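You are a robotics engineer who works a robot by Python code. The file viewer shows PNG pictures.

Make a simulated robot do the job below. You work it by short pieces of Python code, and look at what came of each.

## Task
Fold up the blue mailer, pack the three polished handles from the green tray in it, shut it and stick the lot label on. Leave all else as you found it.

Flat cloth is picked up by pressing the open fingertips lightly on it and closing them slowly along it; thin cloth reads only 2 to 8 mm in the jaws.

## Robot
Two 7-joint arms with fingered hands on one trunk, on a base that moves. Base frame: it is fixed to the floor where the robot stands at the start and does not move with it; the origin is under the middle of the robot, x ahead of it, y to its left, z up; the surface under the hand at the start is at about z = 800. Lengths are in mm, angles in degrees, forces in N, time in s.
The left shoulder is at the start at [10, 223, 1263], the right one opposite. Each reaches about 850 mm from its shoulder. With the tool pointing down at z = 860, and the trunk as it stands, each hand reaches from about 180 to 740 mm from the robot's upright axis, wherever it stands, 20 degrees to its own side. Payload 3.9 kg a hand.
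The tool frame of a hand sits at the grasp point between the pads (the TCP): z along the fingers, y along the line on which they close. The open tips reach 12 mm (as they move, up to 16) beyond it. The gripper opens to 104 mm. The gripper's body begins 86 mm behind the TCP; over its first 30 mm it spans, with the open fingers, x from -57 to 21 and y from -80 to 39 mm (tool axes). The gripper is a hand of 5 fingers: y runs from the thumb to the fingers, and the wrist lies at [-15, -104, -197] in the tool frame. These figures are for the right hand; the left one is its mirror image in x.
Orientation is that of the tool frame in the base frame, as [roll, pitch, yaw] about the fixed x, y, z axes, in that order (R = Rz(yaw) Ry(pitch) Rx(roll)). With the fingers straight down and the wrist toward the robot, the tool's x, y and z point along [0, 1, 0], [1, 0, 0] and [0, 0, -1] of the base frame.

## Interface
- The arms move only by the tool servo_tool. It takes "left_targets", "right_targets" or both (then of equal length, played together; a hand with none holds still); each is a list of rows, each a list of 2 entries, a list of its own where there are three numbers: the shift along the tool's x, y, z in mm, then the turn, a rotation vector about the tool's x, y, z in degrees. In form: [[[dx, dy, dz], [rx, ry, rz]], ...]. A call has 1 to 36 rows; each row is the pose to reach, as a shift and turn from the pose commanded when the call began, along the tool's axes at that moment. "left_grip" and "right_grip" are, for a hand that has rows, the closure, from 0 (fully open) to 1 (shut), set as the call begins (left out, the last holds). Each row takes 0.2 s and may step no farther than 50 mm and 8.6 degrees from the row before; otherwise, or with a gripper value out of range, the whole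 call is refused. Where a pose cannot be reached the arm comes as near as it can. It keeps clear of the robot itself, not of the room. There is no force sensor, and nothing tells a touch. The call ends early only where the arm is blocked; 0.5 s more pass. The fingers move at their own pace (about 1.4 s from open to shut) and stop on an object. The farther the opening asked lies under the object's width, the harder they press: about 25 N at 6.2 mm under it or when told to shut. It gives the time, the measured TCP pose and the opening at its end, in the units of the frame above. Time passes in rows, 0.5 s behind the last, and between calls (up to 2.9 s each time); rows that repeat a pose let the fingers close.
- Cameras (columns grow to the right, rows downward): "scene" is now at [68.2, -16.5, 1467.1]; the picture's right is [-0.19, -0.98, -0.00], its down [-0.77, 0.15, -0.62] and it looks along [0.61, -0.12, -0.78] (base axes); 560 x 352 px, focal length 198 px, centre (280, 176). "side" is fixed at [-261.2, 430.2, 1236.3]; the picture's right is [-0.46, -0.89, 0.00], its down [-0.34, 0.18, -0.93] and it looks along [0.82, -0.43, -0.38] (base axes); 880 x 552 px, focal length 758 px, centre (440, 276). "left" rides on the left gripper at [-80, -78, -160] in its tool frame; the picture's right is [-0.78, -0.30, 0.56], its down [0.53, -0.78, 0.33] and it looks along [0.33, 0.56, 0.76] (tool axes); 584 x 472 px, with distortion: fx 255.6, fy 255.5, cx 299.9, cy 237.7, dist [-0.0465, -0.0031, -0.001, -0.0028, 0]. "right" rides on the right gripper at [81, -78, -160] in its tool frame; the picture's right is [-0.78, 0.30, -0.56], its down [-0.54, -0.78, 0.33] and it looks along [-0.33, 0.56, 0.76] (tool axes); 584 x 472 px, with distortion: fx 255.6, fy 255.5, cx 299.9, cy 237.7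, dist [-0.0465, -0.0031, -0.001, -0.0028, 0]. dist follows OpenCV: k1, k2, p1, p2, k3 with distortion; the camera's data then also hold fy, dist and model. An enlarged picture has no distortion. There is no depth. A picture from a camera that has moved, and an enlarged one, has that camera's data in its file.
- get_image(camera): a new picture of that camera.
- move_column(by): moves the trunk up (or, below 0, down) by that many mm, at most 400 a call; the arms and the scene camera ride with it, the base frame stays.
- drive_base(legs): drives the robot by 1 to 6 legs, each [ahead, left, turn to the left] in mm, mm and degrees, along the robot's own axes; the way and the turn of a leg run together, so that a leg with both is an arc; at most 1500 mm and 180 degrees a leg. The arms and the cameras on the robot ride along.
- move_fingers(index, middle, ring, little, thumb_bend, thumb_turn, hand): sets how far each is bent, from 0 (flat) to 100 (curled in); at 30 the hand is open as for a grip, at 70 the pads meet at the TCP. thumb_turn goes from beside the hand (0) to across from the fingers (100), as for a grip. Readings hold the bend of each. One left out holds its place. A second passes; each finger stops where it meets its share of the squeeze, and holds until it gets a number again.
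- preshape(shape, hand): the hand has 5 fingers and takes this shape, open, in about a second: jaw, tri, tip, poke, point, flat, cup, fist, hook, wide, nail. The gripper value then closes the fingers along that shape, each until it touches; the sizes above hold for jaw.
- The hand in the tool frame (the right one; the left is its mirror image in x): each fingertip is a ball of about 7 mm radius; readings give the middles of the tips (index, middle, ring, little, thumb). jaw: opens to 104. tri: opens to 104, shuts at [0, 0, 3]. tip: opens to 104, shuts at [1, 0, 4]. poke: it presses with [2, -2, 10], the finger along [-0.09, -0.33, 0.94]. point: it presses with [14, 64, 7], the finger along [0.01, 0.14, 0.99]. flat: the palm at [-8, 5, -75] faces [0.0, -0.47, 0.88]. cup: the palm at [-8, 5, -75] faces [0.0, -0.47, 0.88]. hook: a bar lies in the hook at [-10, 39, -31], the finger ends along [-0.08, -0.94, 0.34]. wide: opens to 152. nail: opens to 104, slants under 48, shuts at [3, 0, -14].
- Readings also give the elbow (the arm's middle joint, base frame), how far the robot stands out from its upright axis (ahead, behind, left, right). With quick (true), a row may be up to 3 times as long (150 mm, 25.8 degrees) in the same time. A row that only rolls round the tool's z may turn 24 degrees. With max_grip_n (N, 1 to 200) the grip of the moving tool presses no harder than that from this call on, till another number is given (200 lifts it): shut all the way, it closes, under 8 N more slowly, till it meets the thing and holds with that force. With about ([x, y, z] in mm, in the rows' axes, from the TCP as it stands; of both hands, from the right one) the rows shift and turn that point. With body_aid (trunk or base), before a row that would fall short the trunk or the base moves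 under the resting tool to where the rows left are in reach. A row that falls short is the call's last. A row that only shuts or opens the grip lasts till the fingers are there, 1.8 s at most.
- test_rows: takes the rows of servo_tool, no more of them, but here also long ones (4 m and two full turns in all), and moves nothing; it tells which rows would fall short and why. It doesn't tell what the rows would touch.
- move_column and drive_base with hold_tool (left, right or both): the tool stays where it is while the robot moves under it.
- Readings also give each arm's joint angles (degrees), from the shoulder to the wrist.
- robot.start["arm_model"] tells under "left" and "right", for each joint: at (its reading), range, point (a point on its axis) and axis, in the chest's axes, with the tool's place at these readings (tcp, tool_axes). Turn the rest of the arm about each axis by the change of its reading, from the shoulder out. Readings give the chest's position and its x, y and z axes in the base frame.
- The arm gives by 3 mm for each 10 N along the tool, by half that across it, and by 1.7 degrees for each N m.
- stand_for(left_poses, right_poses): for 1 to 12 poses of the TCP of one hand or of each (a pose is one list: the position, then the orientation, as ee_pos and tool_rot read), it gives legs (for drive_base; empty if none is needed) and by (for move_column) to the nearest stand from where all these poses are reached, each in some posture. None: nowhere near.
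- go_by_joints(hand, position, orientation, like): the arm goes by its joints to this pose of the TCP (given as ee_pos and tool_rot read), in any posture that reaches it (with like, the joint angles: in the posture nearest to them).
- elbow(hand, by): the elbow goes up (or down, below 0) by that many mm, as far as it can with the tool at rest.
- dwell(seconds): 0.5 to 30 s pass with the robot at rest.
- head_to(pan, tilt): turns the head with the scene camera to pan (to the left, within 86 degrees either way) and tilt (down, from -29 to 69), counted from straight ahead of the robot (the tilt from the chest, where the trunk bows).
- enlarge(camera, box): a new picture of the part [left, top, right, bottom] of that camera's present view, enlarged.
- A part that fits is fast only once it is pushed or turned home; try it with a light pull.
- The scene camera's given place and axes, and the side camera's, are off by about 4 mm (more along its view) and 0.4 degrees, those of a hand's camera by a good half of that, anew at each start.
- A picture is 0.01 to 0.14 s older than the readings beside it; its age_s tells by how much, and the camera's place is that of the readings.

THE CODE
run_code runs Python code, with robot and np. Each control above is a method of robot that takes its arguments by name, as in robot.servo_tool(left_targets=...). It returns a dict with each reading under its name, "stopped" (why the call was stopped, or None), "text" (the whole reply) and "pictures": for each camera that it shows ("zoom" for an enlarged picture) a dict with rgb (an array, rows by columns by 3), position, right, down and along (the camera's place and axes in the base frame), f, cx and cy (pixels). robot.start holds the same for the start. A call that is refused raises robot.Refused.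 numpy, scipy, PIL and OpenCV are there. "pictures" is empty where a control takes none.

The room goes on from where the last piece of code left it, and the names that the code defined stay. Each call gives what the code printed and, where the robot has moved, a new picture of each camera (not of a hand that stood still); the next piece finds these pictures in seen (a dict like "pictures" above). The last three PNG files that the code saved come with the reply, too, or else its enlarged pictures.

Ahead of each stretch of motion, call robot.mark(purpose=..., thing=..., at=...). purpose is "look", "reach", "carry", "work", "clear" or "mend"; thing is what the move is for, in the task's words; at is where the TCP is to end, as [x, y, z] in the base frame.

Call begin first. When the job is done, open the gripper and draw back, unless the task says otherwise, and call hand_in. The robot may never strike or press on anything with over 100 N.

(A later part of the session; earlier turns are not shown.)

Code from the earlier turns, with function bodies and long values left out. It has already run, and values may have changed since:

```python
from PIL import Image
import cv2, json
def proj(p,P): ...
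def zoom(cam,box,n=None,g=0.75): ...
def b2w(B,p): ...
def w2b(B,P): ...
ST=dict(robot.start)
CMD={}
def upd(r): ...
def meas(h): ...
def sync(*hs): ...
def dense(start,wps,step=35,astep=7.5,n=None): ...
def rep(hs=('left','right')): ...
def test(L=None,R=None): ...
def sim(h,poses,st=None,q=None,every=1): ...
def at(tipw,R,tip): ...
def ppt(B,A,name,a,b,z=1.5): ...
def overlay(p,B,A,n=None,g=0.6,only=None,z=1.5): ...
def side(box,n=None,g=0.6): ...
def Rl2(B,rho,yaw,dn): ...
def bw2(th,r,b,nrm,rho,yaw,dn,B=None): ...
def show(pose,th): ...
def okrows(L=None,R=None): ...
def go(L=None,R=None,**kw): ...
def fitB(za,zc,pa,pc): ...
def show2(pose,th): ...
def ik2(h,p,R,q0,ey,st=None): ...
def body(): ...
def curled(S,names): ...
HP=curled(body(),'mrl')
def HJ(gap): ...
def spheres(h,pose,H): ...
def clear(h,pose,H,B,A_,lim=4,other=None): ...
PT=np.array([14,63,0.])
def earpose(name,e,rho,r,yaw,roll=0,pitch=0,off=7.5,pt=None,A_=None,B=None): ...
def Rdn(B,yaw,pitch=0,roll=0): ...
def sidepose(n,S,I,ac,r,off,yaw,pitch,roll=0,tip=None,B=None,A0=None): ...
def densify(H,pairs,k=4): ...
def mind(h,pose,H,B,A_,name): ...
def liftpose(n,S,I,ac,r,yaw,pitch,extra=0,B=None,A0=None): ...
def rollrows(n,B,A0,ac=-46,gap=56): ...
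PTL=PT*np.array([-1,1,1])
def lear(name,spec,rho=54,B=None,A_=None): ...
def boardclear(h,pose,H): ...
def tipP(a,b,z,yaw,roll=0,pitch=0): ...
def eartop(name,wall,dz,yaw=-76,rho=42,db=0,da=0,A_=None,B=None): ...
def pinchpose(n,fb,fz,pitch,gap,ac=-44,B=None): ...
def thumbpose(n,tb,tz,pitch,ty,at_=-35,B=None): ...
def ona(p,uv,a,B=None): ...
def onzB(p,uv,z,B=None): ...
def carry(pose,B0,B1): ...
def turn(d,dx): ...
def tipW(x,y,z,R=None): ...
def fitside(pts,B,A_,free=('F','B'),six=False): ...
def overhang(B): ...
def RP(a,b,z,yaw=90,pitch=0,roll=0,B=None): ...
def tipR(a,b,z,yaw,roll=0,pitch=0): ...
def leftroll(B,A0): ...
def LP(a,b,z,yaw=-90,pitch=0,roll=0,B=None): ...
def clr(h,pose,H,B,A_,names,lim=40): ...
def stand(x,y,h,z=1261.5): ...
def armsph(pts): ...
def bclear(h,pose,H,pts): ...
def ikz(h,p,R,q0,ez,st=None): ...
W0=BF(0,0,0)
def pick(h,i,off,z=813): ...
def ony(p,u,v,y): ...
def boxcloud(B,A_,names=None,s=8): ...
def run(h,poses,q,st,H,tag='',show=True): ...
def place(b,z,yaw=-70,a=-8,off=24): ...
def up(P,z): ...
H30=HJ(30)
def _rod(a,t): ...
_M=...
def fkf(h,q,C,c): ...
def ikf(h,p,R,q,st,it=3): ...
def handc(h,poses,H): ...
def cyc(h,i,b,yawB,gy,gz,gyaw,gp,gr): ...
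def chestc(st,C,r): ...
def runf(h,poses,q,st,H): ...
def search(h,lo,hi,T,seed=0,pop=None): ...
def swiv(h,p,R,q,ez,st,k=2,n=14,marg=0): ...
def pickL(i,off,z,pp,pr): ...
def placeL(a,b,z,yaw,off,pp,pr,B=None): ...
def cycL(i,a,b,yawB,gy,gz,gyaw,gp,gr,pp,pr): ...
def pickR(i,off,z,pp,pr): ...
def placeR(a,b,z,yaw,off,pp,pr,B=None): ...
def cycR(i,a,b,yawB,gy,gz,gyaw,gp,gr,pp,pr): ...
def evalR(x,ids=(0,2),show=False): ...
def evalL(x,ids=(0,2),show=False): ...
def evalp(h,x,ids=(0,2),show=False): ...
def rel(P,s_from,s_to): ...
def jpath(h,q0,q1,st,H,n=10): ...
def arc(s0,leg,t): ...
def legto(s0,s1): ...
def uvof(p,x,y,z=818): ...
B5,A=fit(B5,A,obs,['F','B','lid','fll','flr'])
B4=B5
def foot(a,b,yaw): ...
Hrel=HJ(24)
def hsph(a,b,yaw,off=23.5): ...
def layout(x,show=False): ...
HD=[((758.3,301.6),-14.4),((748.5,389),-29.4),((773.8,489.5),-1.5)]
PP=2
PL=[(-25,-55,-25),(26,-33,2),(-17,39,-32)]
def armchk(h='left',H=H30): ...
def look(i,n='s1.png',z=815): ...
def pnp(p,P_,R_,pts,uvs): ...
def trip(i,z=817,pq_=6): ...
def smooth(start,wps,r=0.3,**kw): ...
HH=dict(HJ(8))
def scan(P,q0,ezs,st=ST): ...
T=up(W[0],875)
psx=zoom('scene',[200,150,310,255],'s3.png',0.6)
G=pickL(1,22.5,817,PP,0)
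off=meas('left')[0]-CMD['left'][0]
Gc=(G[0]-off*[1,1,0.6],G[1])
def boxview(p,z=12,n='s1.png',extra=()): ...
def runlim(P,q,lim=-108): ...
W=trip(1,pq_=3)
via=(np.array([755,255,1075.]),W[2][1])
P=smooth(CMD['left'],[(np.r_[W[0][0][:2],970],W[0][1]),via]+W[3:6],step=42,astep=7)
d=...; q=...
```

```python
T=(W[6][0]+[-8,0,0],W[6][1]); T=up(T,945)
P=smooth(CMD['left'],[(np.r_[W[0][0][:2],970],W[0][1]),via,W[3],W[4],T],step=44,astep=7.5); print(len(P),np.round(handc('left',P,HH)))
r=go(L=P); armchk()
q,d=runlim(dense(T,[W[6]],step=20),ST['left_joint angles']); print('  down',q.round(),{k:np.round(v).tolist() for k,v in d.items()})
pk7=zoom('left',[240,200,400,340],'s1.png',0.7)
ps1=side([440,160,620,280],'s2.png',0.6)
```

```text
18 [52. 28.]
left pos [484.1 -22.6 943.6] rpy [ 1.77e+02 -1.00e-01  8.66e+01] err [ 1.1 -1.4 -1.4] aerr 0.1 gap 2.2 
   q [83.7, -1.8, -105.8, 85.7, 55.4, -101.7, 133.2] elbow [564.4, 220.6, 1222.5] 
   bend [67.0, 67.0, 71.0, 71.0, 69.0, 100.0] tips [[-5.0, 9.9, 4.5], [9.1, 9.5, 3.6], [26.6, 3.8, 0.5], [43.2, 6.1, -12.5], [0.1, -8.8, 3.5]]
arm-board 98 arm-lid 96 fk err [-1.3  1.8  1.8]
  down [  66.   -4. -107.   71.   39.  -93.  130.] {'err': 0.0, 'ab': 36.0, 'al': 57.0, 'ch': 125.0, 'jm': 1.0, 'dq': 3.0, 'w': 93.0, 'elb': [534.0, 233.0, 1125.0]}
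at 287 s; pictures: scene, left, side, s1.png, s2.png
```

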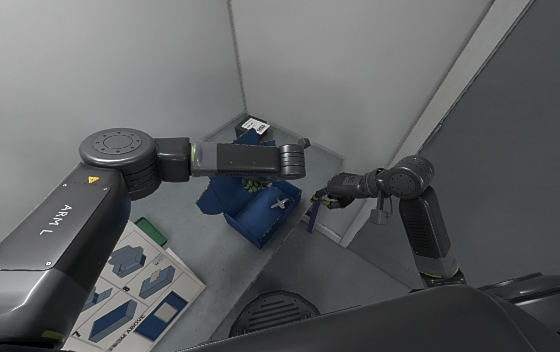

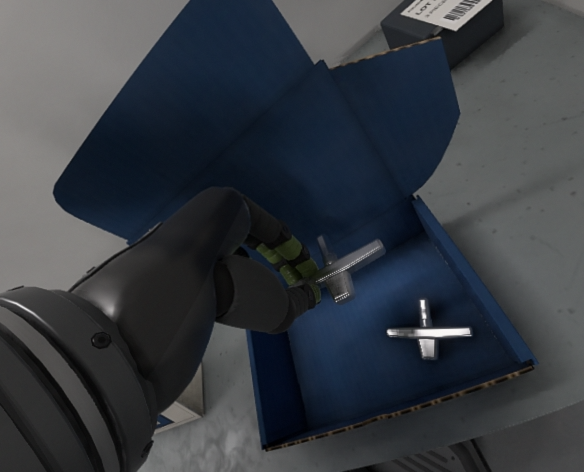

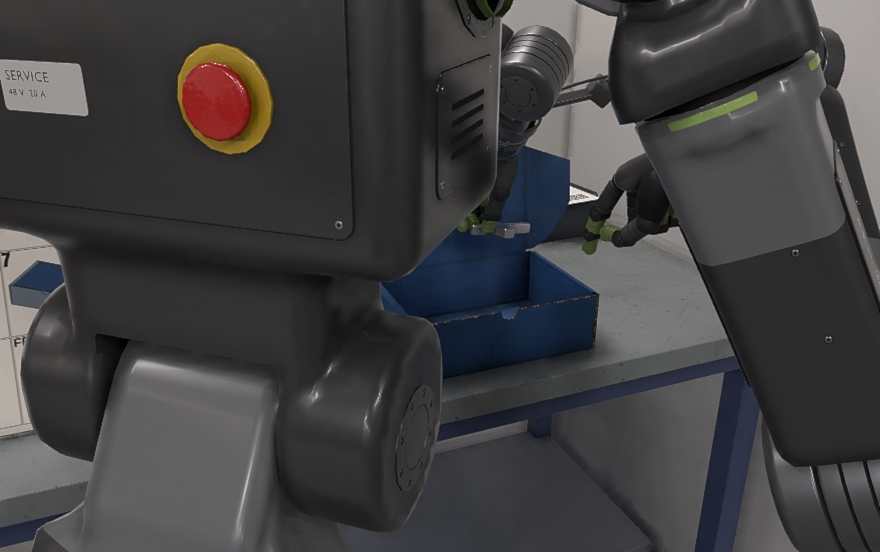

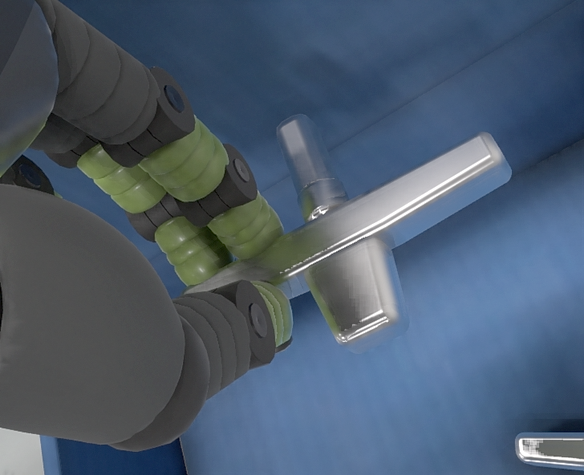

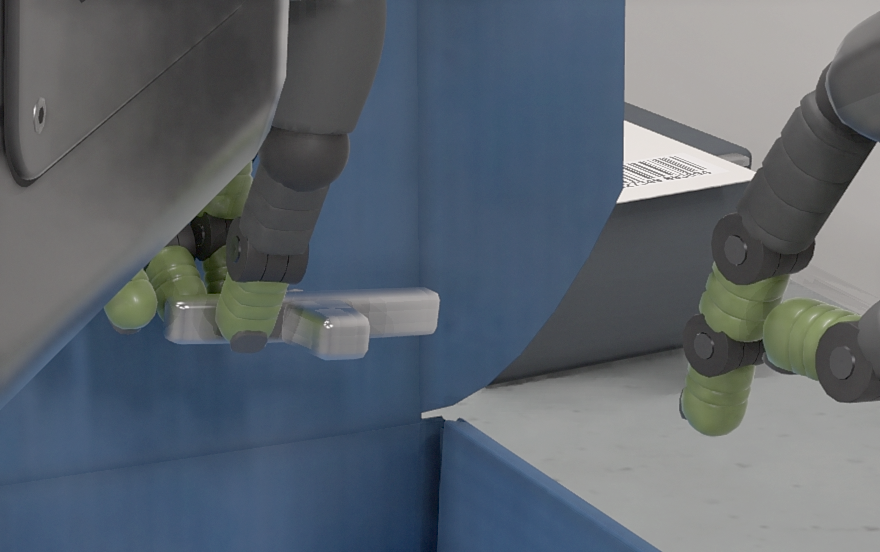

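```python
W=trip(1,pq_=6); Q=W[-1]; Q=(Q[0]+[-1,1,0],Q[1])
P=dense(CMD['left'],[up(Q,838)],n=3)+[up(Q,825),up(Q,819.5),Q]
r=go(L=P); armchk()
robot.mark(purpose='clear',thing='polished handle',at=up(Q,915)[0].round().tolist())
r=go(L=[Q],lg=0.76)
pk8=zoom('left',[220,170,480,400],'s1.png',0.7)
```

```text
left pos [491.2 -19.8 817. ] rpy [174.1   0.   86.8] err [ 1.2  0.4 -0.5] aerr 0.2 gap 1.9 
   q [57.3, -3.0, -95.8, 70.5, 23.8, -100.3, 123.0] elbow [527.1, 252.5, 1082.5] 
   bend [67.0, 67.0, 71.0, 71.0, 70.0, 100.0] tips [[-5.0, 9.9, 4.5], [9.1, 9.5, 3.6], [26.6, 3.8, 0.5], [43.2, 6.1, -12.5], [0.1, -8.8, 3.5]]
arm-board 20 arm-lid 57 fk err [-0.5  0.8 -0.1]
left pos [491.2 -19.6 817.2] rpy [174.1   0.   86.8] err [ 1.2  0.6 -0.3] aerr 0.2 gap 29.5 
   q [57.4, -3.0, -95.9, 70.6, 23.8, -100.3, 123.0] elbow [527.1, 252.5, 1082.5] 
   bend [60.0, 60.0, 60.0, 61.0, 56.0, 100.0] tips [[-5.5, 20.1, 4.3], [9.8, 19.6, 3.8], [27.5, 19.5, -0.5], [43.3, 22.2, -12.2], [-0.7, -23.6, 1.8]]
at 290 s; pictures: scene, left, side, s1.png
```

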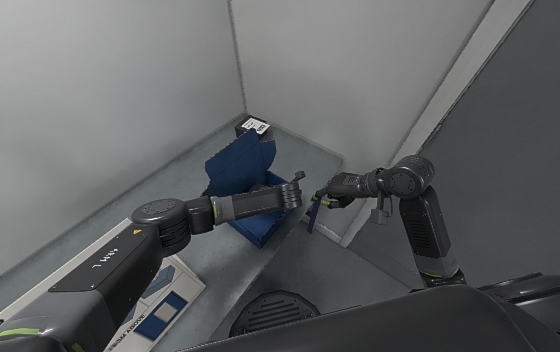

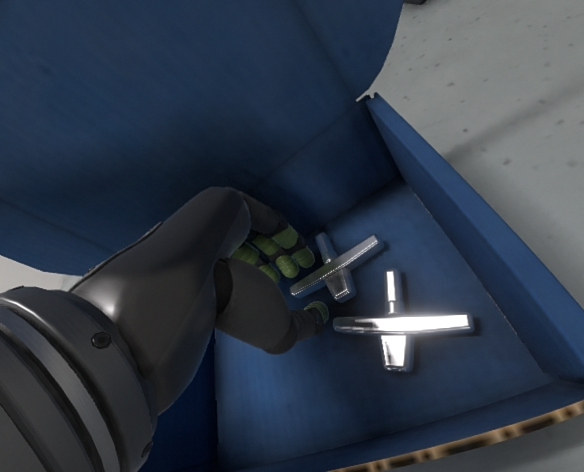

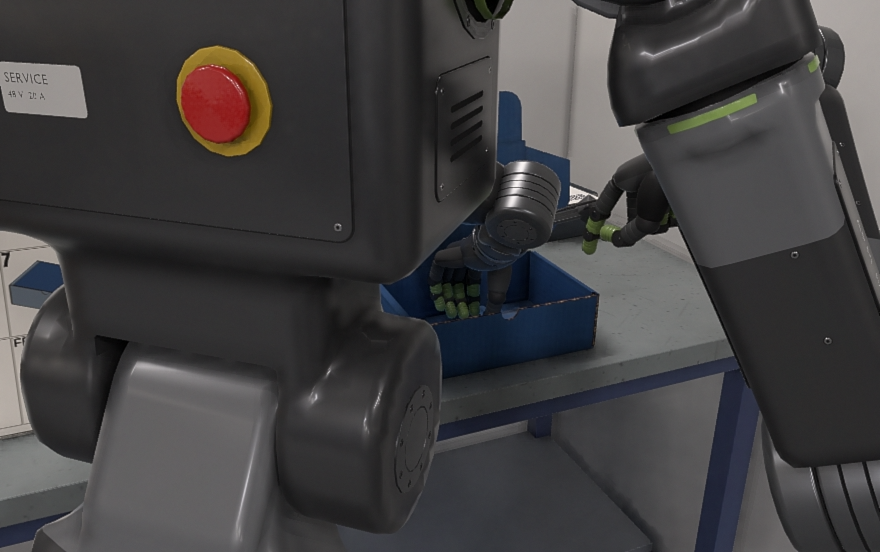

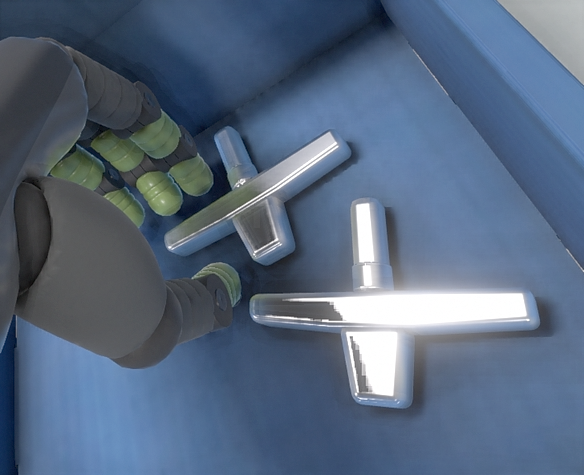

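```python
r=upd(robot.elbow(hand='left',by=90)); print(r['stopped']); rep(['left']); armchk()
Wp=trip(1,pq_=6); W=trip(2)
via=(np.array([765,290,1085.]),W[2][1]); T=up(W[0],885)
P=smooth(CMD['left'],[(up(Wp[-1],960)[0]+[-12,0,0],Wp[-1][1]),Wp[4],Wp[3],via,(np.r_[W[0][0][:2]-[0,30],1010],W[0][1]),T],step=47,astep=8)
q=sim('left',P,every=2); print(len(P),np.round(handc('left',P,H30)),[clr('left',p,Hrel,B4,A,None,12) for p in P[:4]])
```

```text
None
left pos [490.6 -20.7 818.5] rpy [174.2   0.   86.7] err [ 0.6 -0.5  1. ] aerr 0.2 gap 23.8 
   q [76.4, -9.8, -124.1, 70.8, 54.4, -86.6, 139.8] elbow [522.7, 205.4, 1172.2] 
   bend [61.0, 60.0, 60.0, 60.0, 61.0, 100.0] tips [[-6.5, 19.6, 4.3], [9.8, 19.6, 3.8], [27.5, 19.5, -0.5], [43.3, 22.2, -12.2], [0.1, -21.3, 4.2]]
arm-board 88 arm-lid 68 fk err [-1.1  1.6  0. ]
0 tcp [486. -21. 863.] q [  82.   -8. -121.   77.   57.  -91.  140.] e 0.0 0.0 elb [ 530.  201. 1204.] wr [ 363.    2. 1048.]
2 tcp [481.  -7. 952.] q [  92.   -4. -115.   91.   62.  -97.  138.] e 0.0 0.0 elb [ 555.  212. 1265.] wr [ 359.   20. 1138.]
4 tcp [ 480.   52. 1018.] q [ 102.    8. -111.  114.   63.  -97.  133.] e 0.0 0.0 elb [ 598.  259. 1322.] wr [ 368.  101. 1206.]
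6 tcp [ 504.  110. 1060.] q [ 110.   23. -111.  131.   61.  -91.  119.] e 0.0 0.0 elb [ 641.  341. 1360.] wr [ 409.  179. 1251.]
8 tcp [ 561.  152. 1085.] q [ 116.   45. -114.  136.   59.  -76.   91.] e 0.0 0.0 elb [ 670.  465. 1362.] wr [ 488.  237. 1279.]
10 tcp [ 636.  199. 1098.] q [ 121.   67. -117.  132.   67.  -61.   51.] e 0.0 0.0 elb [ 660.  586. 1327.] wr [ 587.  293. 1295.]
12 tcp [ 710.  251. 1093.] q [ 121.   81. -118.  121.   82.  -55.   15.] e 0.0 0.0 elb [ 634.  651. 1288.] wr [ 680.  352. 1290.]
14 tcp [ 765.  320. 1071.] q [ 120.   91. -119.  110.   99.  -55.  -18.] e 0.0 0.0 elb [ 605.  691. 1258.] wr [ 752.  426. 1267.]
16 tcp [ 786.  401. 1035.] q [ 120.  100. -121.  100.  111.  -60.  -46.] e 0.0 0.0 elb [ 573.  721. 1232.] wr [ 791.  511. 1230.]
18 tcp [796. 464. 973.] q [ 120.  103. -129.   90.  119.  -61.  -68.] e 0.0 0.0 elb [ 559.  731. 1219.] wr [ 813.  575. 1166.]
20 tcp [797. 489. 885.] q [ 117.   97. -147.   80.  139.  -49.  -90.] e 0.0 0.0 elb [ 581.  714. 1233.] wr [ 815.  600. 1079.]
21 [52. 22.] [{}, {}, {}, {}]
at 292 s; pictures: scene, left, side
```

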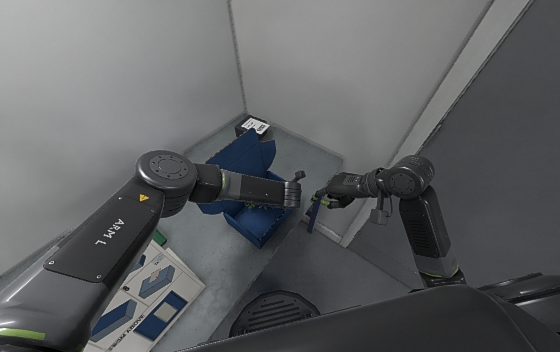

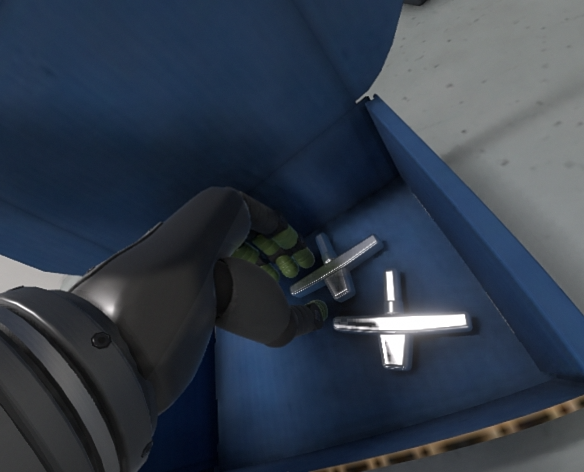

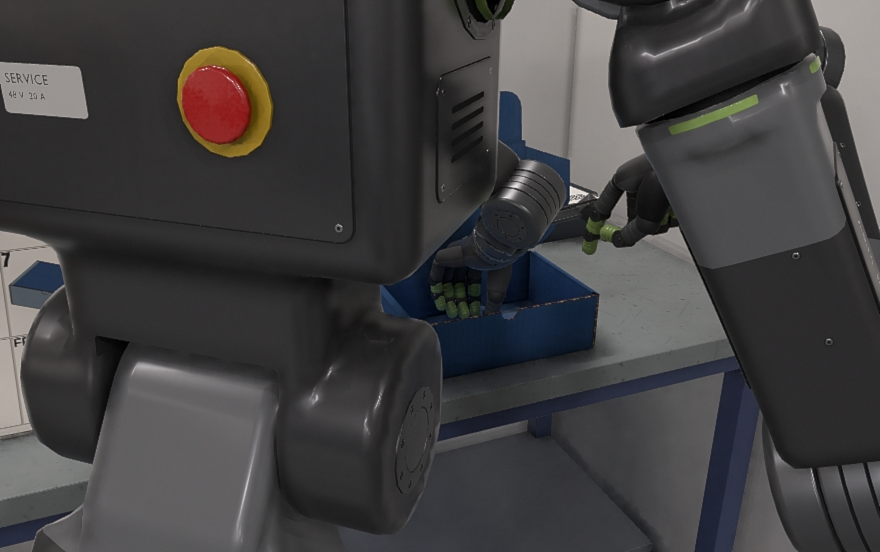

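```python
T=(W[0][0]+[0,-8,0],W[0][1]); T=up(T,950)
P=smooth(CMD['left'],[(up(Wp[-1],960)[0]+[-12,0,0],Wp[-1][1]),Wp[4],Wp[3],via,(np.r_[W[0][0][:2]-[0,50],1025],W[0][1]),T],step=47,astep=8)
robot.mark(purpose='reach',thing='polished handle',at=W[0][0].round().tolist())
r=go(L=P); armchk()
q,d=runf('left',dense(T,[W[0]],step=15),ST['left_joint angles'],ST,H30); print(q.round(),{k:np.round(v).tolist() for k,v in d.items()})
pk=look(2)
psx=zoom('scene',[200,150,310,255]); boxview(psx,12,'s3.png',PL)
```

```text
left pos [799.  478.9 946.7] rpy [ 1.779e+02 -1.000e-01 -1.400e+00] err [ 1.7 -2.  -3.3] aerr 0.2 gap 26.0 
   q [94.2, 100.4, -114.5, 87.1, 131.4, -54.3, -78.5] elbow [571.3, 728.2, 1247.4] 
   bend [61.0, 60.0, 60.0, 60.0, 59.0, 100.0] tips [[-6.5, 19.6, 4.3], [9.8, 19.6, 3.8], [27.5, 19.5, -0.5], [43.3, 22.2, -12.2], [0.2, -21.4, 2.9]]
arm-board 85 arm-lid 439 fk err [1.  3.9 0.9]
[  31.   86.  -77.   73.  160.  -42. -108.] {'err': 0.0, 'ab': 38.0, 'al': 429.0, 'ch': 348.0, 'jm': 4.0, 'dq': 57.0, 'w': 42.0, 'elb': [615.0, 684.0, 1222.0]}
at 297 s; pictures: scene, left, side, s2.png, s1.png, s3.png
```

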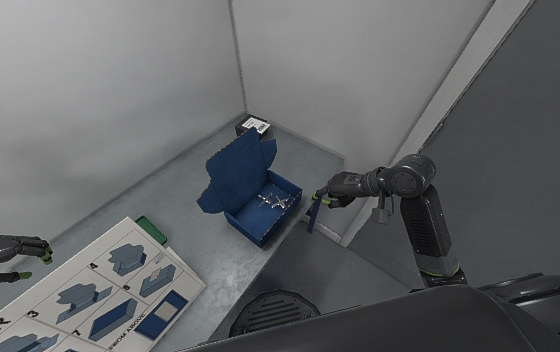

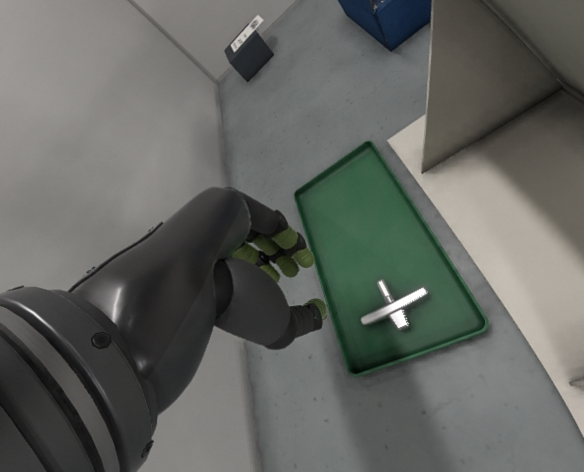

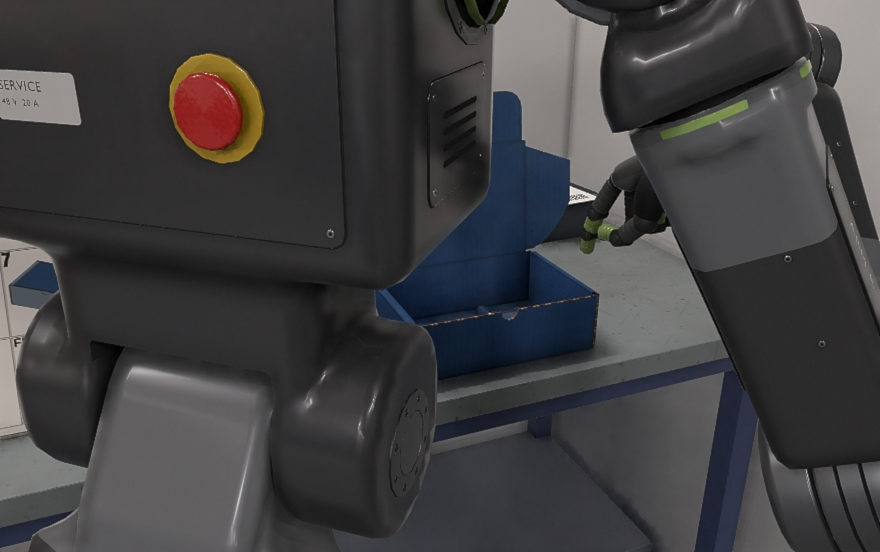

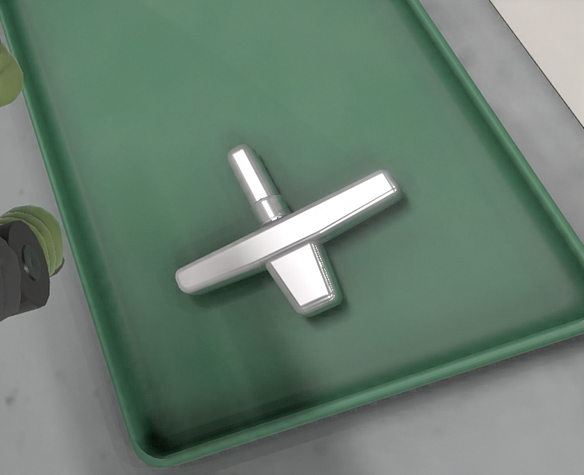

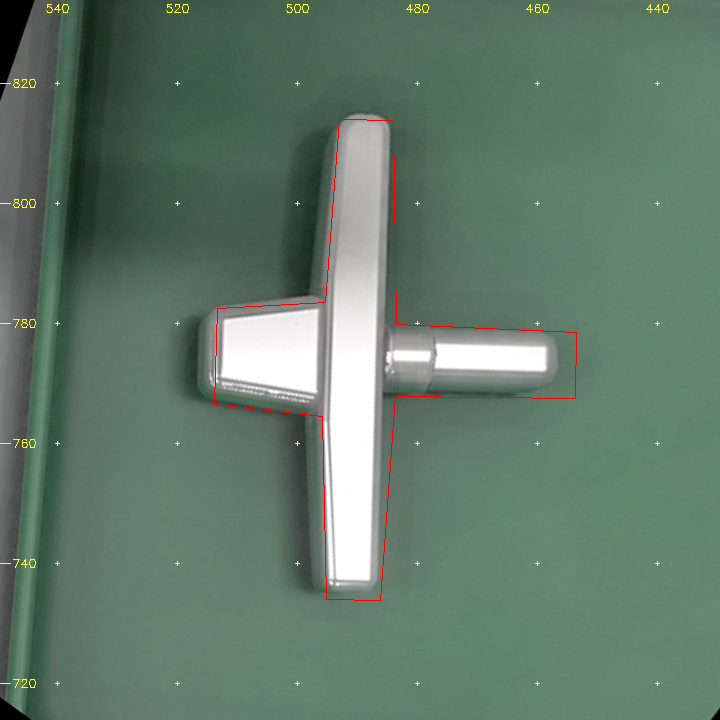

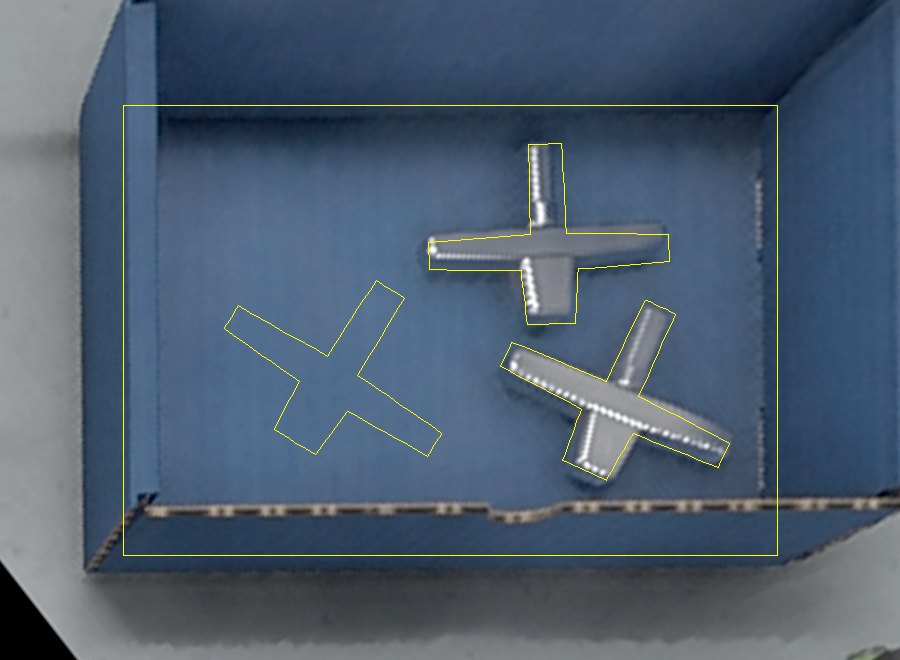

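```python
HD[2]=((774.8,490.5),-1.5)
G=pickL(2,22.5,817,PP,0); off=meas('left')[0]-CMD['left'][0]; Gc=(G[0]-off*[1,0.5,0.3],G[1])
P=dense(CMD['left'],[up(Gc,845)],n=4); test(P+[Gc])
r=go(L=P); armchk(); print(G[0].round(1))
q,d=runf('left',dense(CMD['left'],[Gc],step=5),ST['left_joint angles'],ST,H30); print(q.round(),{k:np.round(v).tolist() for k,v in d.items()})
pk=look(2)
```

```text
every row is in reach
left fingertips at the last pose, as now bent (base frame): [[791.0, 473.0, 813.0], [807.0, 472.0, 813.0], [824.0, 471.0, 817.0], [840.0, 469.0, 829.0], [798.0, 513.0, 812.0]]
left pos [797.3 491.  842.8] rpy [177.9  -0.2  -1.4] err [ 1.7  0.1 -2.2] aerr 0.2 gap 26.0 
   q [86.7, 89.2, -132.3, 76.3, 160.9, -42.0, -106.5] elbow [610.9, 684.4, 1244.6] 
   bend [61.0, 60.0, 60.0, 60.0, 59.0, 100.0] tips [[-6.5, 19.6, 4.3], [9.8, 19.6, 3.8], [27.5, 19.5, -0.5], [43.3, 22.2, -12.2], [0.2, -21.4, 2.9]]
arm-board 54 arm-lid 435 fk err [0.6 1.9 0.3]
[797.3 489.9 817. ]
[  44.   86.  -92.   73.  163.  -41. -110.] {'err': 0.0, 'ab': 41.0, 'al': 432.0, 'ch': 348.0, 'jm': 1.0, 'dq': 15.0, 'w': 41.0, 'elb': [617.0, 683.0, 1227.0]}
at 299 s; pictures: scene, left, side, s2.png, s1.png
```

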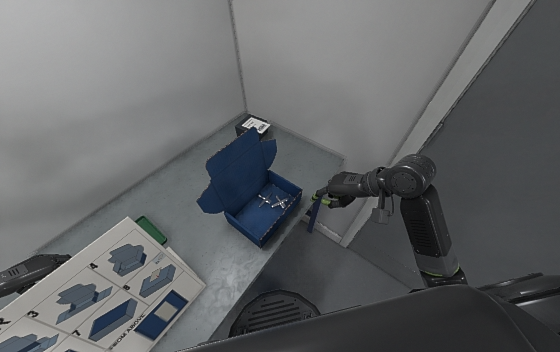

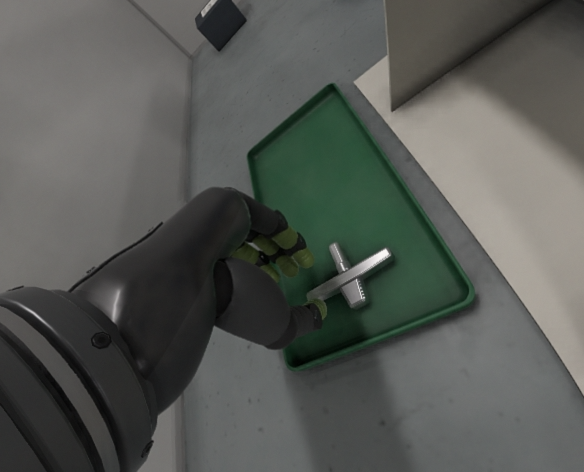

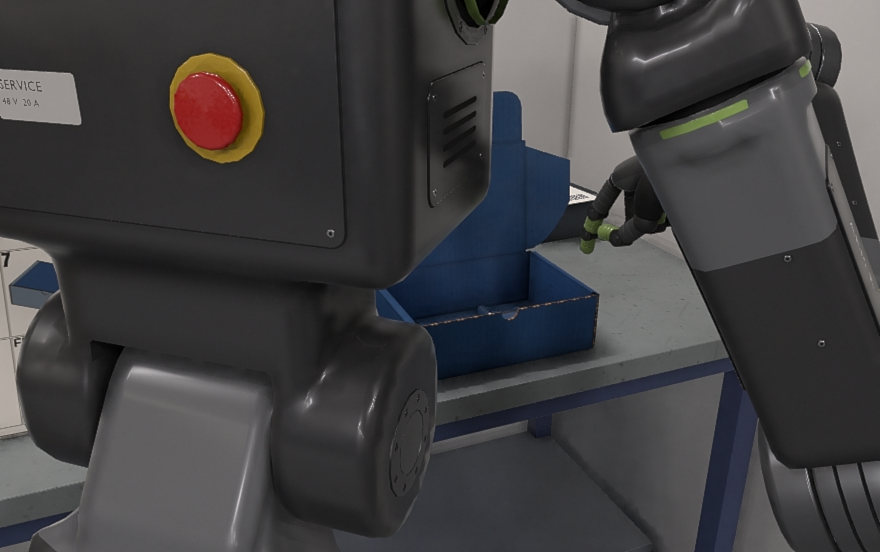

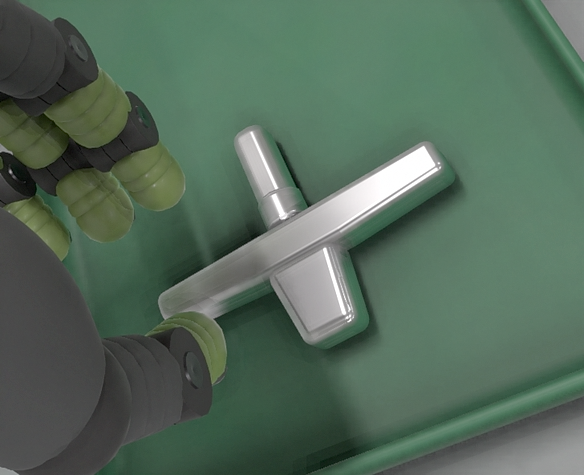

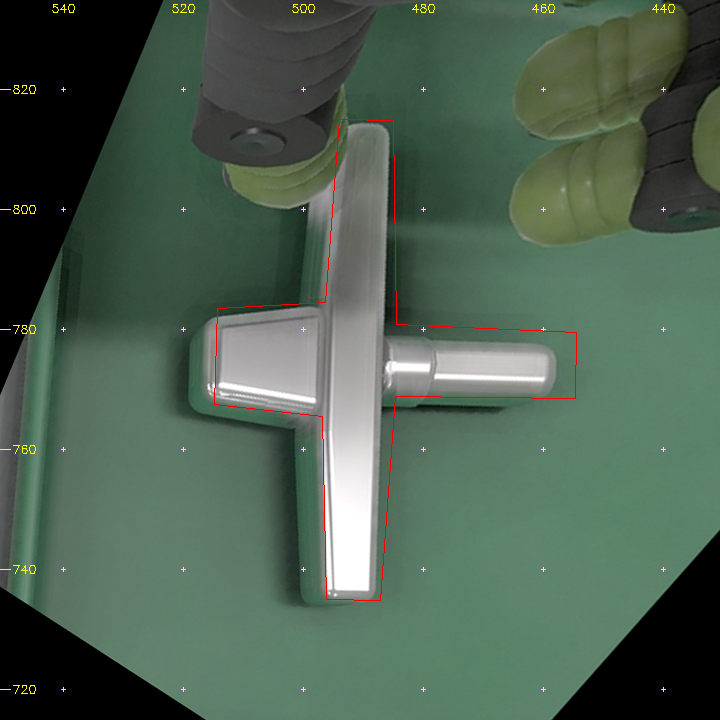

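```python
Gc=(np.r_[CMD['left'][0][:2]+[-0.5,0.3],818.3],G[1])
r=go(L=[up(Gc,830),up(Gc,822),Gc]); armchk()
pk2=zoom('left',[200,180,400,340],'s1.png',0.7)
assert abs(meas('left')[0][2]-817)<2.5
r=go(L=[Gc]*5,lg=1.0)
robot.mark(purpose='carry',thing='polished handle',at=trip(2)[-1][0].round().tolist())
r=go(L=[up(Gc,Gc[0][2]+d) for d in(8,28,60)]); armchk()
pk4=zoom('left',[240,200,400,340],'s2.png',0.7)
```

```text
left pos [796.6 491.7 816.4] rpy [177.9  -0.2  -1.4] err [ 1.5  0.5 -1.9] aerr 0.2 gap 26.3 
   q [47.5, 86.1, -96.2, 72.8, 164.7, -41.3, -110.9] elbow [619.4, 680.0, 1229.4] 
   bend [61.0, 60.0, 60.0, 60.0, 59.0, 100.0] tips [[-6.5, 19.6, 4.3], [9.8, 19.6, 3.8], [27.5, 19.5, -0.5], [43.3, 22.2, -12.2], [0.2, -21.4, 2.9]]
arm-board 41 arm-lid 433 fk err [-0.1  1.2  0.8]
left pos [796.3 491.7 816.5] rpy [177.8   0.   -1.4] err [ 1.2  0.5 -1.8] aerr 0.2 gap 0.6 
   q [47.5, 86.1, -96.3, 72.8, 164.9, -41.3, -111.0] elbow [619.4, 680.0, 1229.4] 
   bend [68.0, 67.0, 71.0, 71.0, 68.0, 100.0] tips [[-7.1, 7.9, 5.0], [9.8, 9.1, 4.8], [27.9, 0.7, -0.5], [43.3, 4.6, -11.8], [0.3, -10.1, 3.1]]
left pos [797.2 491.3 876.2] rpy [177.9   0.   -1.4] err [ 2.1  0.1 -2.1] aerr 0.1 gap 0.6 
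   q [51.2, 93.6, -91.4, 80.8, 153.8, -43.7, -99.3] elbow [599.3, 702.0, 1260.5] 
   bend [68.0, 68.0, 71.0, 71.0, 68.0, 100.0] tips [[-7.6, 8.7, 4.1], [9.8, 9.1, 4.8], [27.9, 0.7, -0.5], [43.3, 4.6, -11.8], [0.3, -10.1, 3.1]]
arm-board 66 arm-lid 436 fk err [-0.5  2.   0.5]
at 303 s; pictures: scene, left, side, s1.png, s2.png
```

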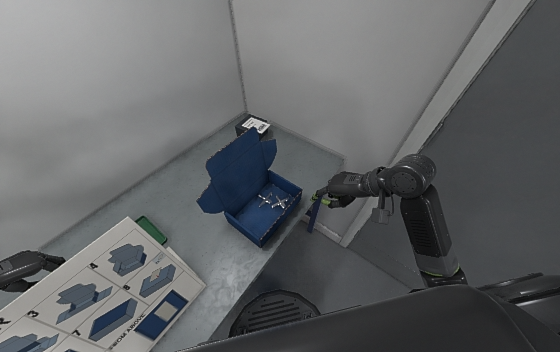

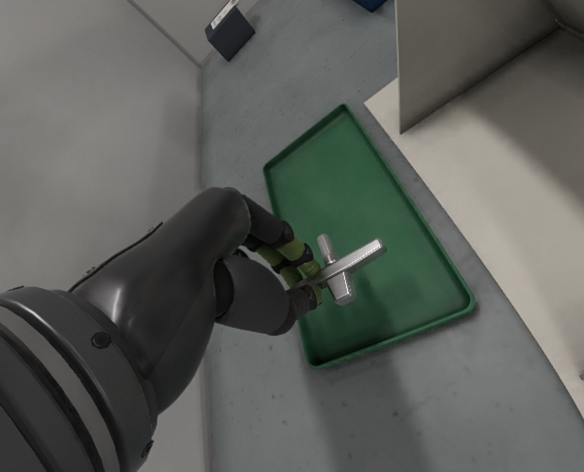

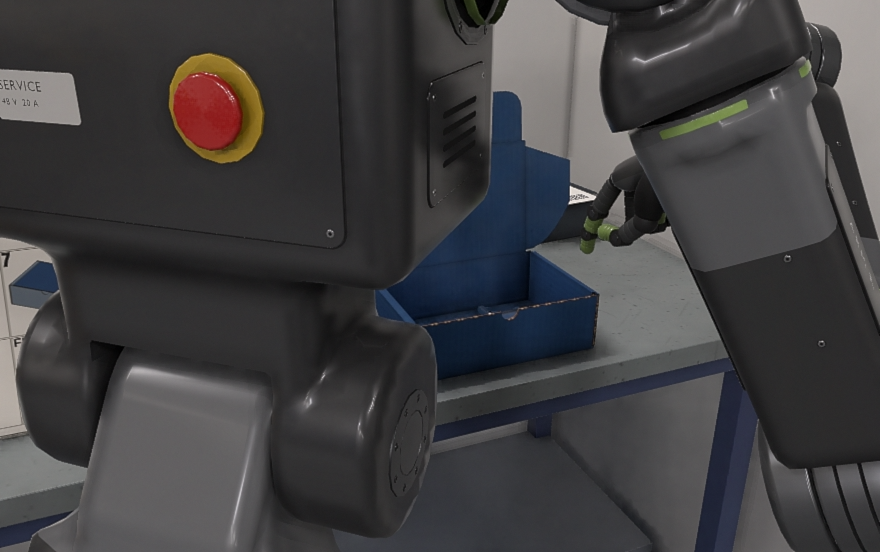

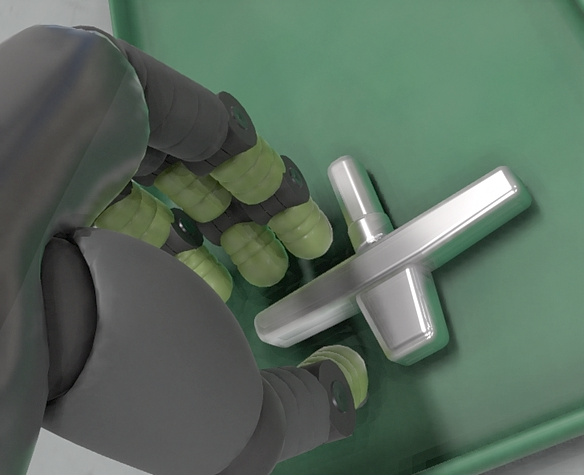

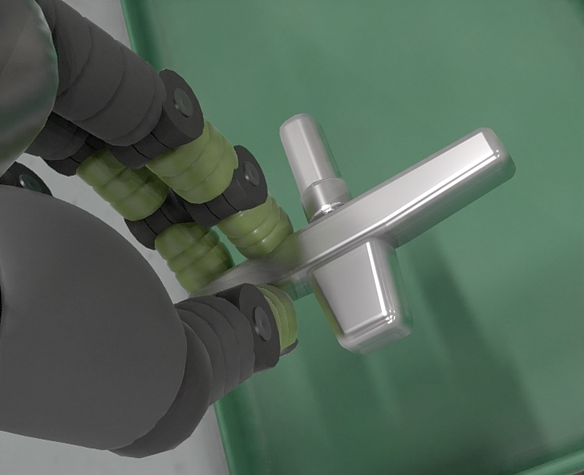

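```python
S2r=tuple(ST['robot x, y, heading']); S3=(50,58,-4); st3=stand(*S3)
HOV=(np.array([765,300,1140.]),Rdn(W0,-78,2,0))
P1=smooth(CMD['left'],[(np.array([797,470,990.]),CMD['left'][1]),HOV],step=44)
q,d=runf('left',P1,ST['left_joint angles'],ST,HH); print(len(P1),q.round(),{k:np.round(v).tolist() for k,v in d.items()},np.round(handc('left',P1,HH)))
leg=legto(S2r,S3); print(leg); qr=np.array(ST['right_joint angles'])
for t in np.linspace(0,1,6):
    s=arc(S2r,leg,t); st=stand(*s); C=np.array(st['chest axes']).T
    Pq,Q,pts,_=fkf('left',q,C,st['chest position']); Pr,Qr,ptr,_=fkf('right',qr,C,st['chest position'])
    print(np.round(s),Pq.round(),bclear('left',(Pq,Q),HH,pts),'R',Pr.round(),ptr[3].round(),clr('right',(Pr,Qr),HP,B4,A,None,60))
H3=rel(HOV,S2r,S3); W=trip(2,pq_=6); Q=W[-1]
P2=smooth(H3,[(np.array([445,150,1020.]),Q[1]),up(Q,915)],step=45)+dense(up(Q,915),[Q],n=4)
q2=sim('left',P2,st=st3,q=q,every=3); print(runf('left',P2,q,st3,HH)[1],np.round(handc('left',P2,HH)),clr('left',Q,Hrel,B4,A,None,20))
```

```text
8 [ 63.  86. -47. 107. 100. -67. -11.] {'err': 0.0, 'ab': 88.0, 'al': 365.0, 'ch': 346.0, 'jm': 18.0, 'dq': 13.0, 'w': 46.0, 'elb': [626.0, 673.0, 1251.0]} [ 52. 229.]
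[-14.2, -313.4, 42.4]
[193. 329. -46.] [ 763.  301. 1144.] (112, 101) R [246. -50. 973.] [-58.  51. 972.] {}
[149. 285. -38.] [ 716.  340. 1144.] (146, 72) R [257. -82. 973.] [-59. -27. 972.] {}
[112. 234. -29.] [ 665.  373. 1144.] (179, 62) R [ 273. -113.  973.] [ -48. -105.  972.] {}
[ 83. 179. -21.] [ 609.  397. 1144.] (186, 62) R [ 293. -141.  973.] [ -25. -180.  972.] {}
[ 62. 120. -12.] [ 550.  414. 1144.] (212, 84) R [ 318. -165.  973.] [   8. -251.  972.] {}
[50. 58. -4.] [ 490.  421. 1144.] (251, 129) R [ 345. -186.  973.] [  52. -317.  972.] {}
0 tcp [ 485.  382. 1122.] q [ 61.  84. -49. 113.  95. -63.  -4.] e 0.0 0.0 elb [ 142.  602. 1250.] wr [ 402.  461. 1315.]
3 tcp [ 464.  262. 1069.] q [ 57.  73. -54. 128.  71. -60.  22.] e 0.0 0.0 elb [ 195.  581. 1211.] wr [ 378.  345. 1258.]
6 tcp [ 452.  145. 1006.] q [ 52.  52. -62. 130.  44. -68.  40.] e 0.0 0.0 elb [ 266.  514. 1137.] wr [ 363.  232. 1192.]
9 tcp [468.  50. 915.] q [ 46.  33. -71. 114.  26. -65.  44.] e 0.0 0.0 elb [ 294.  427. 1069.] wr [ 378.  137. 1100.]
12 tcp [468.  50. 842.] q [ 40.  31. -74. 106.  18. -56.  44.] e 0.0 0.0 elb [ 273.  421. 1044.] wr [ 378.  137. 1027.]
13 tcp [468.  50. 818.] q [ 38.  30. -74. 102.  16. -52.  44.] e 0.0 0.0 elb [ 267.  417. 1036.] wr [ 378.  137. 1003.]
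{'err': np.float64(0.03434280842886314), 'ab': np.float64(166.87137627604807), 'al': np.float64(111.12308935322824), 'ch': np.float64(145.04719795358113), 'jm': np.float64(12.831192656149966), 'dq': np.float64(9.291255855747288), 'w': np.float64(52.05354368003757), 'elb': array([ 270.,  418., 1039.])} [105.  32.] {'base': (1.7, 'tT'), 'Tl': (17.3, 't1'), 'Il': (14.9, 'lT')}
at 303 s; pictures: none, as the robot has not moved
```

```python
def AA(**k): d=dict(A); d.update(k); return d
def lidp(lam,s,b,z): return ppt(B4,AA(lid=lam),'lid',148+s,b,z)
def tuckp(lam,tau,l,b,z=-7): return ppt(B4,AA(lid=lam,tuck=tau),'tuck',297+l,b,z)
def flapp(sg,lam,phi,s,d,z=-7): return ppt(B4,AA(lid=lam,fll=phi,flr=phi),'fll' if sg>0 else 'flr',148+s,sg*(107+d),z)
print(w2b(B4,lidp(0,0,0,0)).round(1),w2b(B4,lidp(0,100,0,0)).round(1),w2b(B4,lidp(90,100,0,0)).round(1),w2b(B4,flapp(1,0,90,100,45,0)).round(1),w2b(B4,tuckp(90,90,65,0,0)).round(1))
def FR(p,yaw,pitch=0,roll=0): return at(p,Rdn(B4,yaw,pitch,roll),PT)
def FL(p,yaw,pitch=0,roll=0): return at(p,Rdn(B4,yaw,pitch,roll),PTL)
S3=(55,78,-2); st3=stand(*S3)
def tryp(h,P,q0,st=st3,A_=None,names=None):
    q,e,pts=ikf(h,*P,q0,st,10); C,r=armsph(pts)
    print(h[0],P[0].round(),'e',round(e),'q',q.round().astype(int).tolist(),'elb',pts[3].round().astype(int).tolist(),'wr',pts[5].round().astype(int).tolist(),'board',bclear(h,P,HP,pts),'ch',round(chestc(st,C[7:],r[7:])),clr(h,P,HP,B4,A_,names,6) if A_ else '')
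    return q
q=qr.copy(); print('tuck fold')
for yaw,pt_ in((70,15),(55,10),(80,20)):
    q=qr.copy()
    for tau,l in((0,56),(45,52),(90,46),(122,42)): q=tryp('right',FR(tuckp(-5,tau,l,-65),yaw,pt_),q,A_=AA(lid=-5,tuck=tau))
print('flaps'); ql=q2.copy()
for lam,phi,d,yaw,pt_ in((-5,5,54,85,0),(-5,50,49,78,8),(-5,98,44,68,15),(55,98,44,68,15)):
    q=tryp('right',FR(flapp(-1,lam,phi,105,d),yaw,pt_),q,A_=AA(lid=lam,tuck=78,fll=phi,flr=phi))
    ql=tryp('left',FL(flapp(1,lam,phi,105,d),-yaw,pt_),ql,A_=AA(lid=lam,tuck=78,fll=phi,flr=phi))
print('insert')
for lam in(52,72):
    q=tryp('right',FR(tuckp(lam,107,38,-45),45,45),q,A_=AA(lid=lam,tuck=107,fll=90,flr=90))
    ql=tryp('left',FL(lidp(lam,70,20,-7),-70,10),ql,A_=AA(lid=lam,tuck=107,fll=90,flr=90))
print('support'); tryp('left',FL(lidp(-5,130,65,9.4),-45,40),q2,A_=AA(lid=-5,tuck=45)); tryp('left',FL(lidp(-5,130,65,9.4),-35,55),q2,A_=AA(lid=-5,tuck=60))
```

```text
[78.8 -0.  73.7] [ 79.    0.  173.7] [-23.4  -0.   76.1] [ 31.8 109.2 173.8] [-74.7  -0.    8.9]
tuck fold
r [ 551. -145. 1061.] e 0 q [40, 26, -4, 91, 74, -95, -43] elb [252, -295, 1049] wr [499, -289, 1224] board (504, 359) ch 185 {'tuck': (-0.5, 'iT')}
r [ 511. -141. 1052.] e 0 q [32, 28, -2, 101, 75, -95, -40] elb [221, -302, 1029] wr [459, -285, 1215] board (507, 362) ch 184 {'tuck': (-0.5, 'iT')}
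r [ 492. -139. 1019.] e 0 q [26, 28, 0, 104, 74, -93, -42] elb [192, -302, 1010] wr [441, -283, 1183] board (505, 362) ch 181 {'tuck': (-0.5, 'iT')}
r [ 495. -140.  995.] e 0 q [24, 27, -1, 102, 73, -91, -45] elb [184, -298, 1004] wr [444, -283, 1159] board (501, 360) ch 178 {'tuck': (-0.5, 'iT')}
r [ 535. -140. 1066.] e 0 q [36, 25, -4, 104, 61, -95, -25] elb [239, -290, 1035] wr [457, -254, 1242] board (490, 359) ch 177 {'tuck': (-0.5, 'iT')}
r [ 494. -136. 1057.] e 0 q [29, 27, -2, 113, 62, -96, -22] elb [209, -296, 1017] wr [417, -251, 1233] board (496, 362) ch 177 {'tuck': (-0.5, 'iT')}
r [ 476. -135. 1024.] e 0 q [22, 27, 0, 116, 61, -93, -24] elb [177, -295, 999] wr [399, -249, 1201] board (494, 362) ch 176 {'tuck': (-0.5, 'iT')}
r [ 479. -135. 1000.] e 0 q [19, 26, -1, 115, 60, -90, -27] elb [166, -292, 992] wr [402, -249, 1177] board (489, 360) ch 174 {'tuck': (-0.5, 'iT')}
r [ 562. -145. 1056.] e 0 q [43, 26, -6, 80, 82, -96, -56] elb [266, -294, 1063] wr [533, -308, 1205] board (510, 359) ch 189 {'tuck': (-0.5, 'iT')}
r [ 522. -141. 1046.] e 0 q [36, 28, -3, 90, 84, -96, -52] elb [233, -303, 1039] wr [493, -305, 1196] board (512, 362) ch 187 {'tuck': (-0.5, 'iT')}
r [ 503. -139. 1014.] e 0 q [29, 28, -2, 94, 84, -94, -55] elb [207, -303, 1020] wr [474, -303, 1164] board (509, 362) ch 184 {'tuck': (-0.5, 'iT')}
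r [ 507. -139.  990.] e 0 q [28, 27, -3, 91, 83, -92, -58] elb [201, -300, 1014] wr [477, -303, 1139] board (506, 360) ch 180 {'tuck': (-0.5, 'iT')}
flaps
r [ 544. -243.  978.] e 0 q [44, 34, -14, 71, 74, -102, -70] elb [253, -330, 1081] wr [540, -349, 1175] board (555, 455) ch 218 {'flr': (-2.0, 'iD')}
l [586. 206. 978.] e 0 q [89, 35, -106, 70, 131, -57, -70] elb [353, 466, 1253] wr [602, 310, 1175] board (18, 25) ch 248 {'fll': (-2.0, 'iD')}
r [ 502. -223.  972.] e 0 q [30, 36, -5, 87, 80, -96, -61] elb [196, -341, 1042] wr [478, -353, 1153] board (562, 439) ch 216 {'flr': (-0.5, 'iT')}
l [541. 194. 972.] e 0 q [87, 45, -106, 87, 130, -43, -63] elb [320, 512, 1245] wr [541, 326, 1153] board (39, 40) ch 272 {'fll': (-0.5, 'iT')}
r [ 482. -183.  966.] e 0 q [17, 33, 1, 100, 78, -85, -51] elb [148, -328, 1008] wr [426, -325, 1130] board (543, 404) ch 206 {'flr': (-0.5, 'iT')}
l [514. 159. 966.] e 0 q [87, 48, -111, 100, 124, -23, -50] elb [308, 526, 1244] wr [485, 308, 1130] board (72, 75) ch 273 {'fll': (-0.5, 'iT')}
r [ 406. -176.  881.] e 0 q [-3, 32, 6, 107, 78, -77, -60] elb [53, -317, 984] wr [350, -318, 1045] board (547, 406) ch 204 {'flr': (-0.5, 'iT')}
l [438. 166. 881.] e 0 q [80, 51, -120, 108, 115, -7, -49] elb [293, 538, 1215] wr [409, 316, 1045] board (96, 95) ch 219 {'fll': (-0.5, 'iT')}
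insert
r [375. -88. 889.] e 0 q [-27, 7, 12, 117, 90, -49, -81] elb [-79, -184, 965] wr [220, -235, 955] board (503, 351) ch 90 {'tuck': (-0.5, 'iT')}
l [494.  72. 913.] e 0 q [101, 21, -140, 97, 43, 6, 50] elb [380, 398, 1306] wr [473, 208, 1089] board (106, 101) ch 214 {'lid': (-5.1, 'tI'), 'fll': (2.0, 'tM')}
r [363. -86. 838.] e 0 q [-28, 5, 12, 108, 96, -51, -94] elb [-82, -171, 965] wr [208, -234, 903] board (497, 347) ch 78 {'F': (1.0, 'iT'), 'tuck': (-0.5, 'iT'), 'eFr': (5.7, 'lP'), 'Sr': (2.6, 'lP'), 'Tr': (1.3, 'lP')}
l [479.  73. 893.] e 0 q [96, 24, -137, 98, 42, 2, 47] elb [378, 411, 1281] wr [459, 209, 1069] board (108, 103) ch 222 {'lid': (-0.5, 'iT')}
support
l [533.  94. 963.] e 0 q [40, 44, -67, 107, 13, -13, 41] elb [242, 511, 1078] wr [413, 263, 1047] board (99, 105) ch 195 {'lid': (-1.1, 'iT'), 'fll': (0.3, 'lP')}
l [535.  82. 952.] e 0 q [12, 28, -41, 103, -36, -4, 65] elb [153, 442, 977] wr [376, 237, 980] board (109, 116) ch 145 {'lid': (-1.1, 'iT')}
at 303 s; pictures: none, as the robot has not moved
```

```python
S3=(55,100,-3)
r=go(L=P1); armchk()
leg=legto(tuple(ST['robot x, y, heading']),S3); print(leg)
pk7=zoom('left',[240,200,400,340],'s1.png',0.7)
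assert ST['left_elbow'][2]>1200 and ST['left_fingertips'][0][1]-ST['left_fingertips'][4][1]>16
r=upd(robot.drive_base(legs=[leg])); print(r['stopped'],ST['robot x, y, heading'],ST['stands out']); sync(); rep()
pq=side([330,80,700,430]); overlay(pq,B4,A,'s2.png')
psx=zoom('scene',[215,120,345,245]); overlay(psx,B4,A,'s3.png')
```

```text
left pos [ 767.2  299.8 1136. ] rpy [177.8  -0.2  12. ] err [ 2.2 -0.2 -4. ] aerr 0.3 gap 0.7 
   q [60.5, 86.4, -45.7, 107.2, 100.3, -66.2, -12.0] elbow [625.1, 672.8, 1250.7] 
   bend [68.0, 70.0, 71.0, 71.0, 68.0, 100.0] tips [[-6.1, 8.9, 5.2], [10.4, 8.2, 4.2], [27.1, 0.9, -0.4], [43.3, 4.6, -11.8], [-1.8, -10.7, 3.2]]
arm-board 109 arm-lid 367 fk err [-1.3  4.2  1.6]
[-30.3, -272.4, 43.4]
None [54.4, 97.6, -2.6] [467.0, 317.0, 613.0, 444.0]
left pos [ 489.8  474.  1136.6] rpy [ 1.779e+02 -1.000e-01  5.570e+01] err [0. 0. 0.] aerr 0.0 gap 0.5 
   q [60.5, 86.4, -45.7, 107.1, 100.3, -66.3, -12.1] elbow [124.3, 644.7, 1251.9] 
   bend [68.0, 69.0, 71.0, 71.0, 68.0, 100.0] tips [[-7.2, 7.8, 3.9], [10.4, 8.2, 4.2], [27.1, 0.9, -0.4], [43.3, 4.6, -11.8], [-1.3, -11.0, 2.3]]
right pos [ 359.6 -140.5  967.6] rpy [-1.798e+02  1.000e-01  1.326e+02] err [0. 0. 0.] aerr 0.0 gap 0.0 
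   q [0.3, 27.0, 7.7, 136.3, 53.5, -99.1, -18.4] elbow [72.3, -279.6, 970.1] 
   bend [29.0, 100.0, 100.0, 100.0, 99.0, 87.0] tips [[14.4, 61.8, -0.7], [-10.0, -6.6, -57.8], [-24.8, -10.5, -62.3], [-37.1, -10.5, -67.5], [17.6, 30.6, -26.3]]
at 309 s; pictures: scene, right, left, side, s1.png, s2.png, s3.png
```

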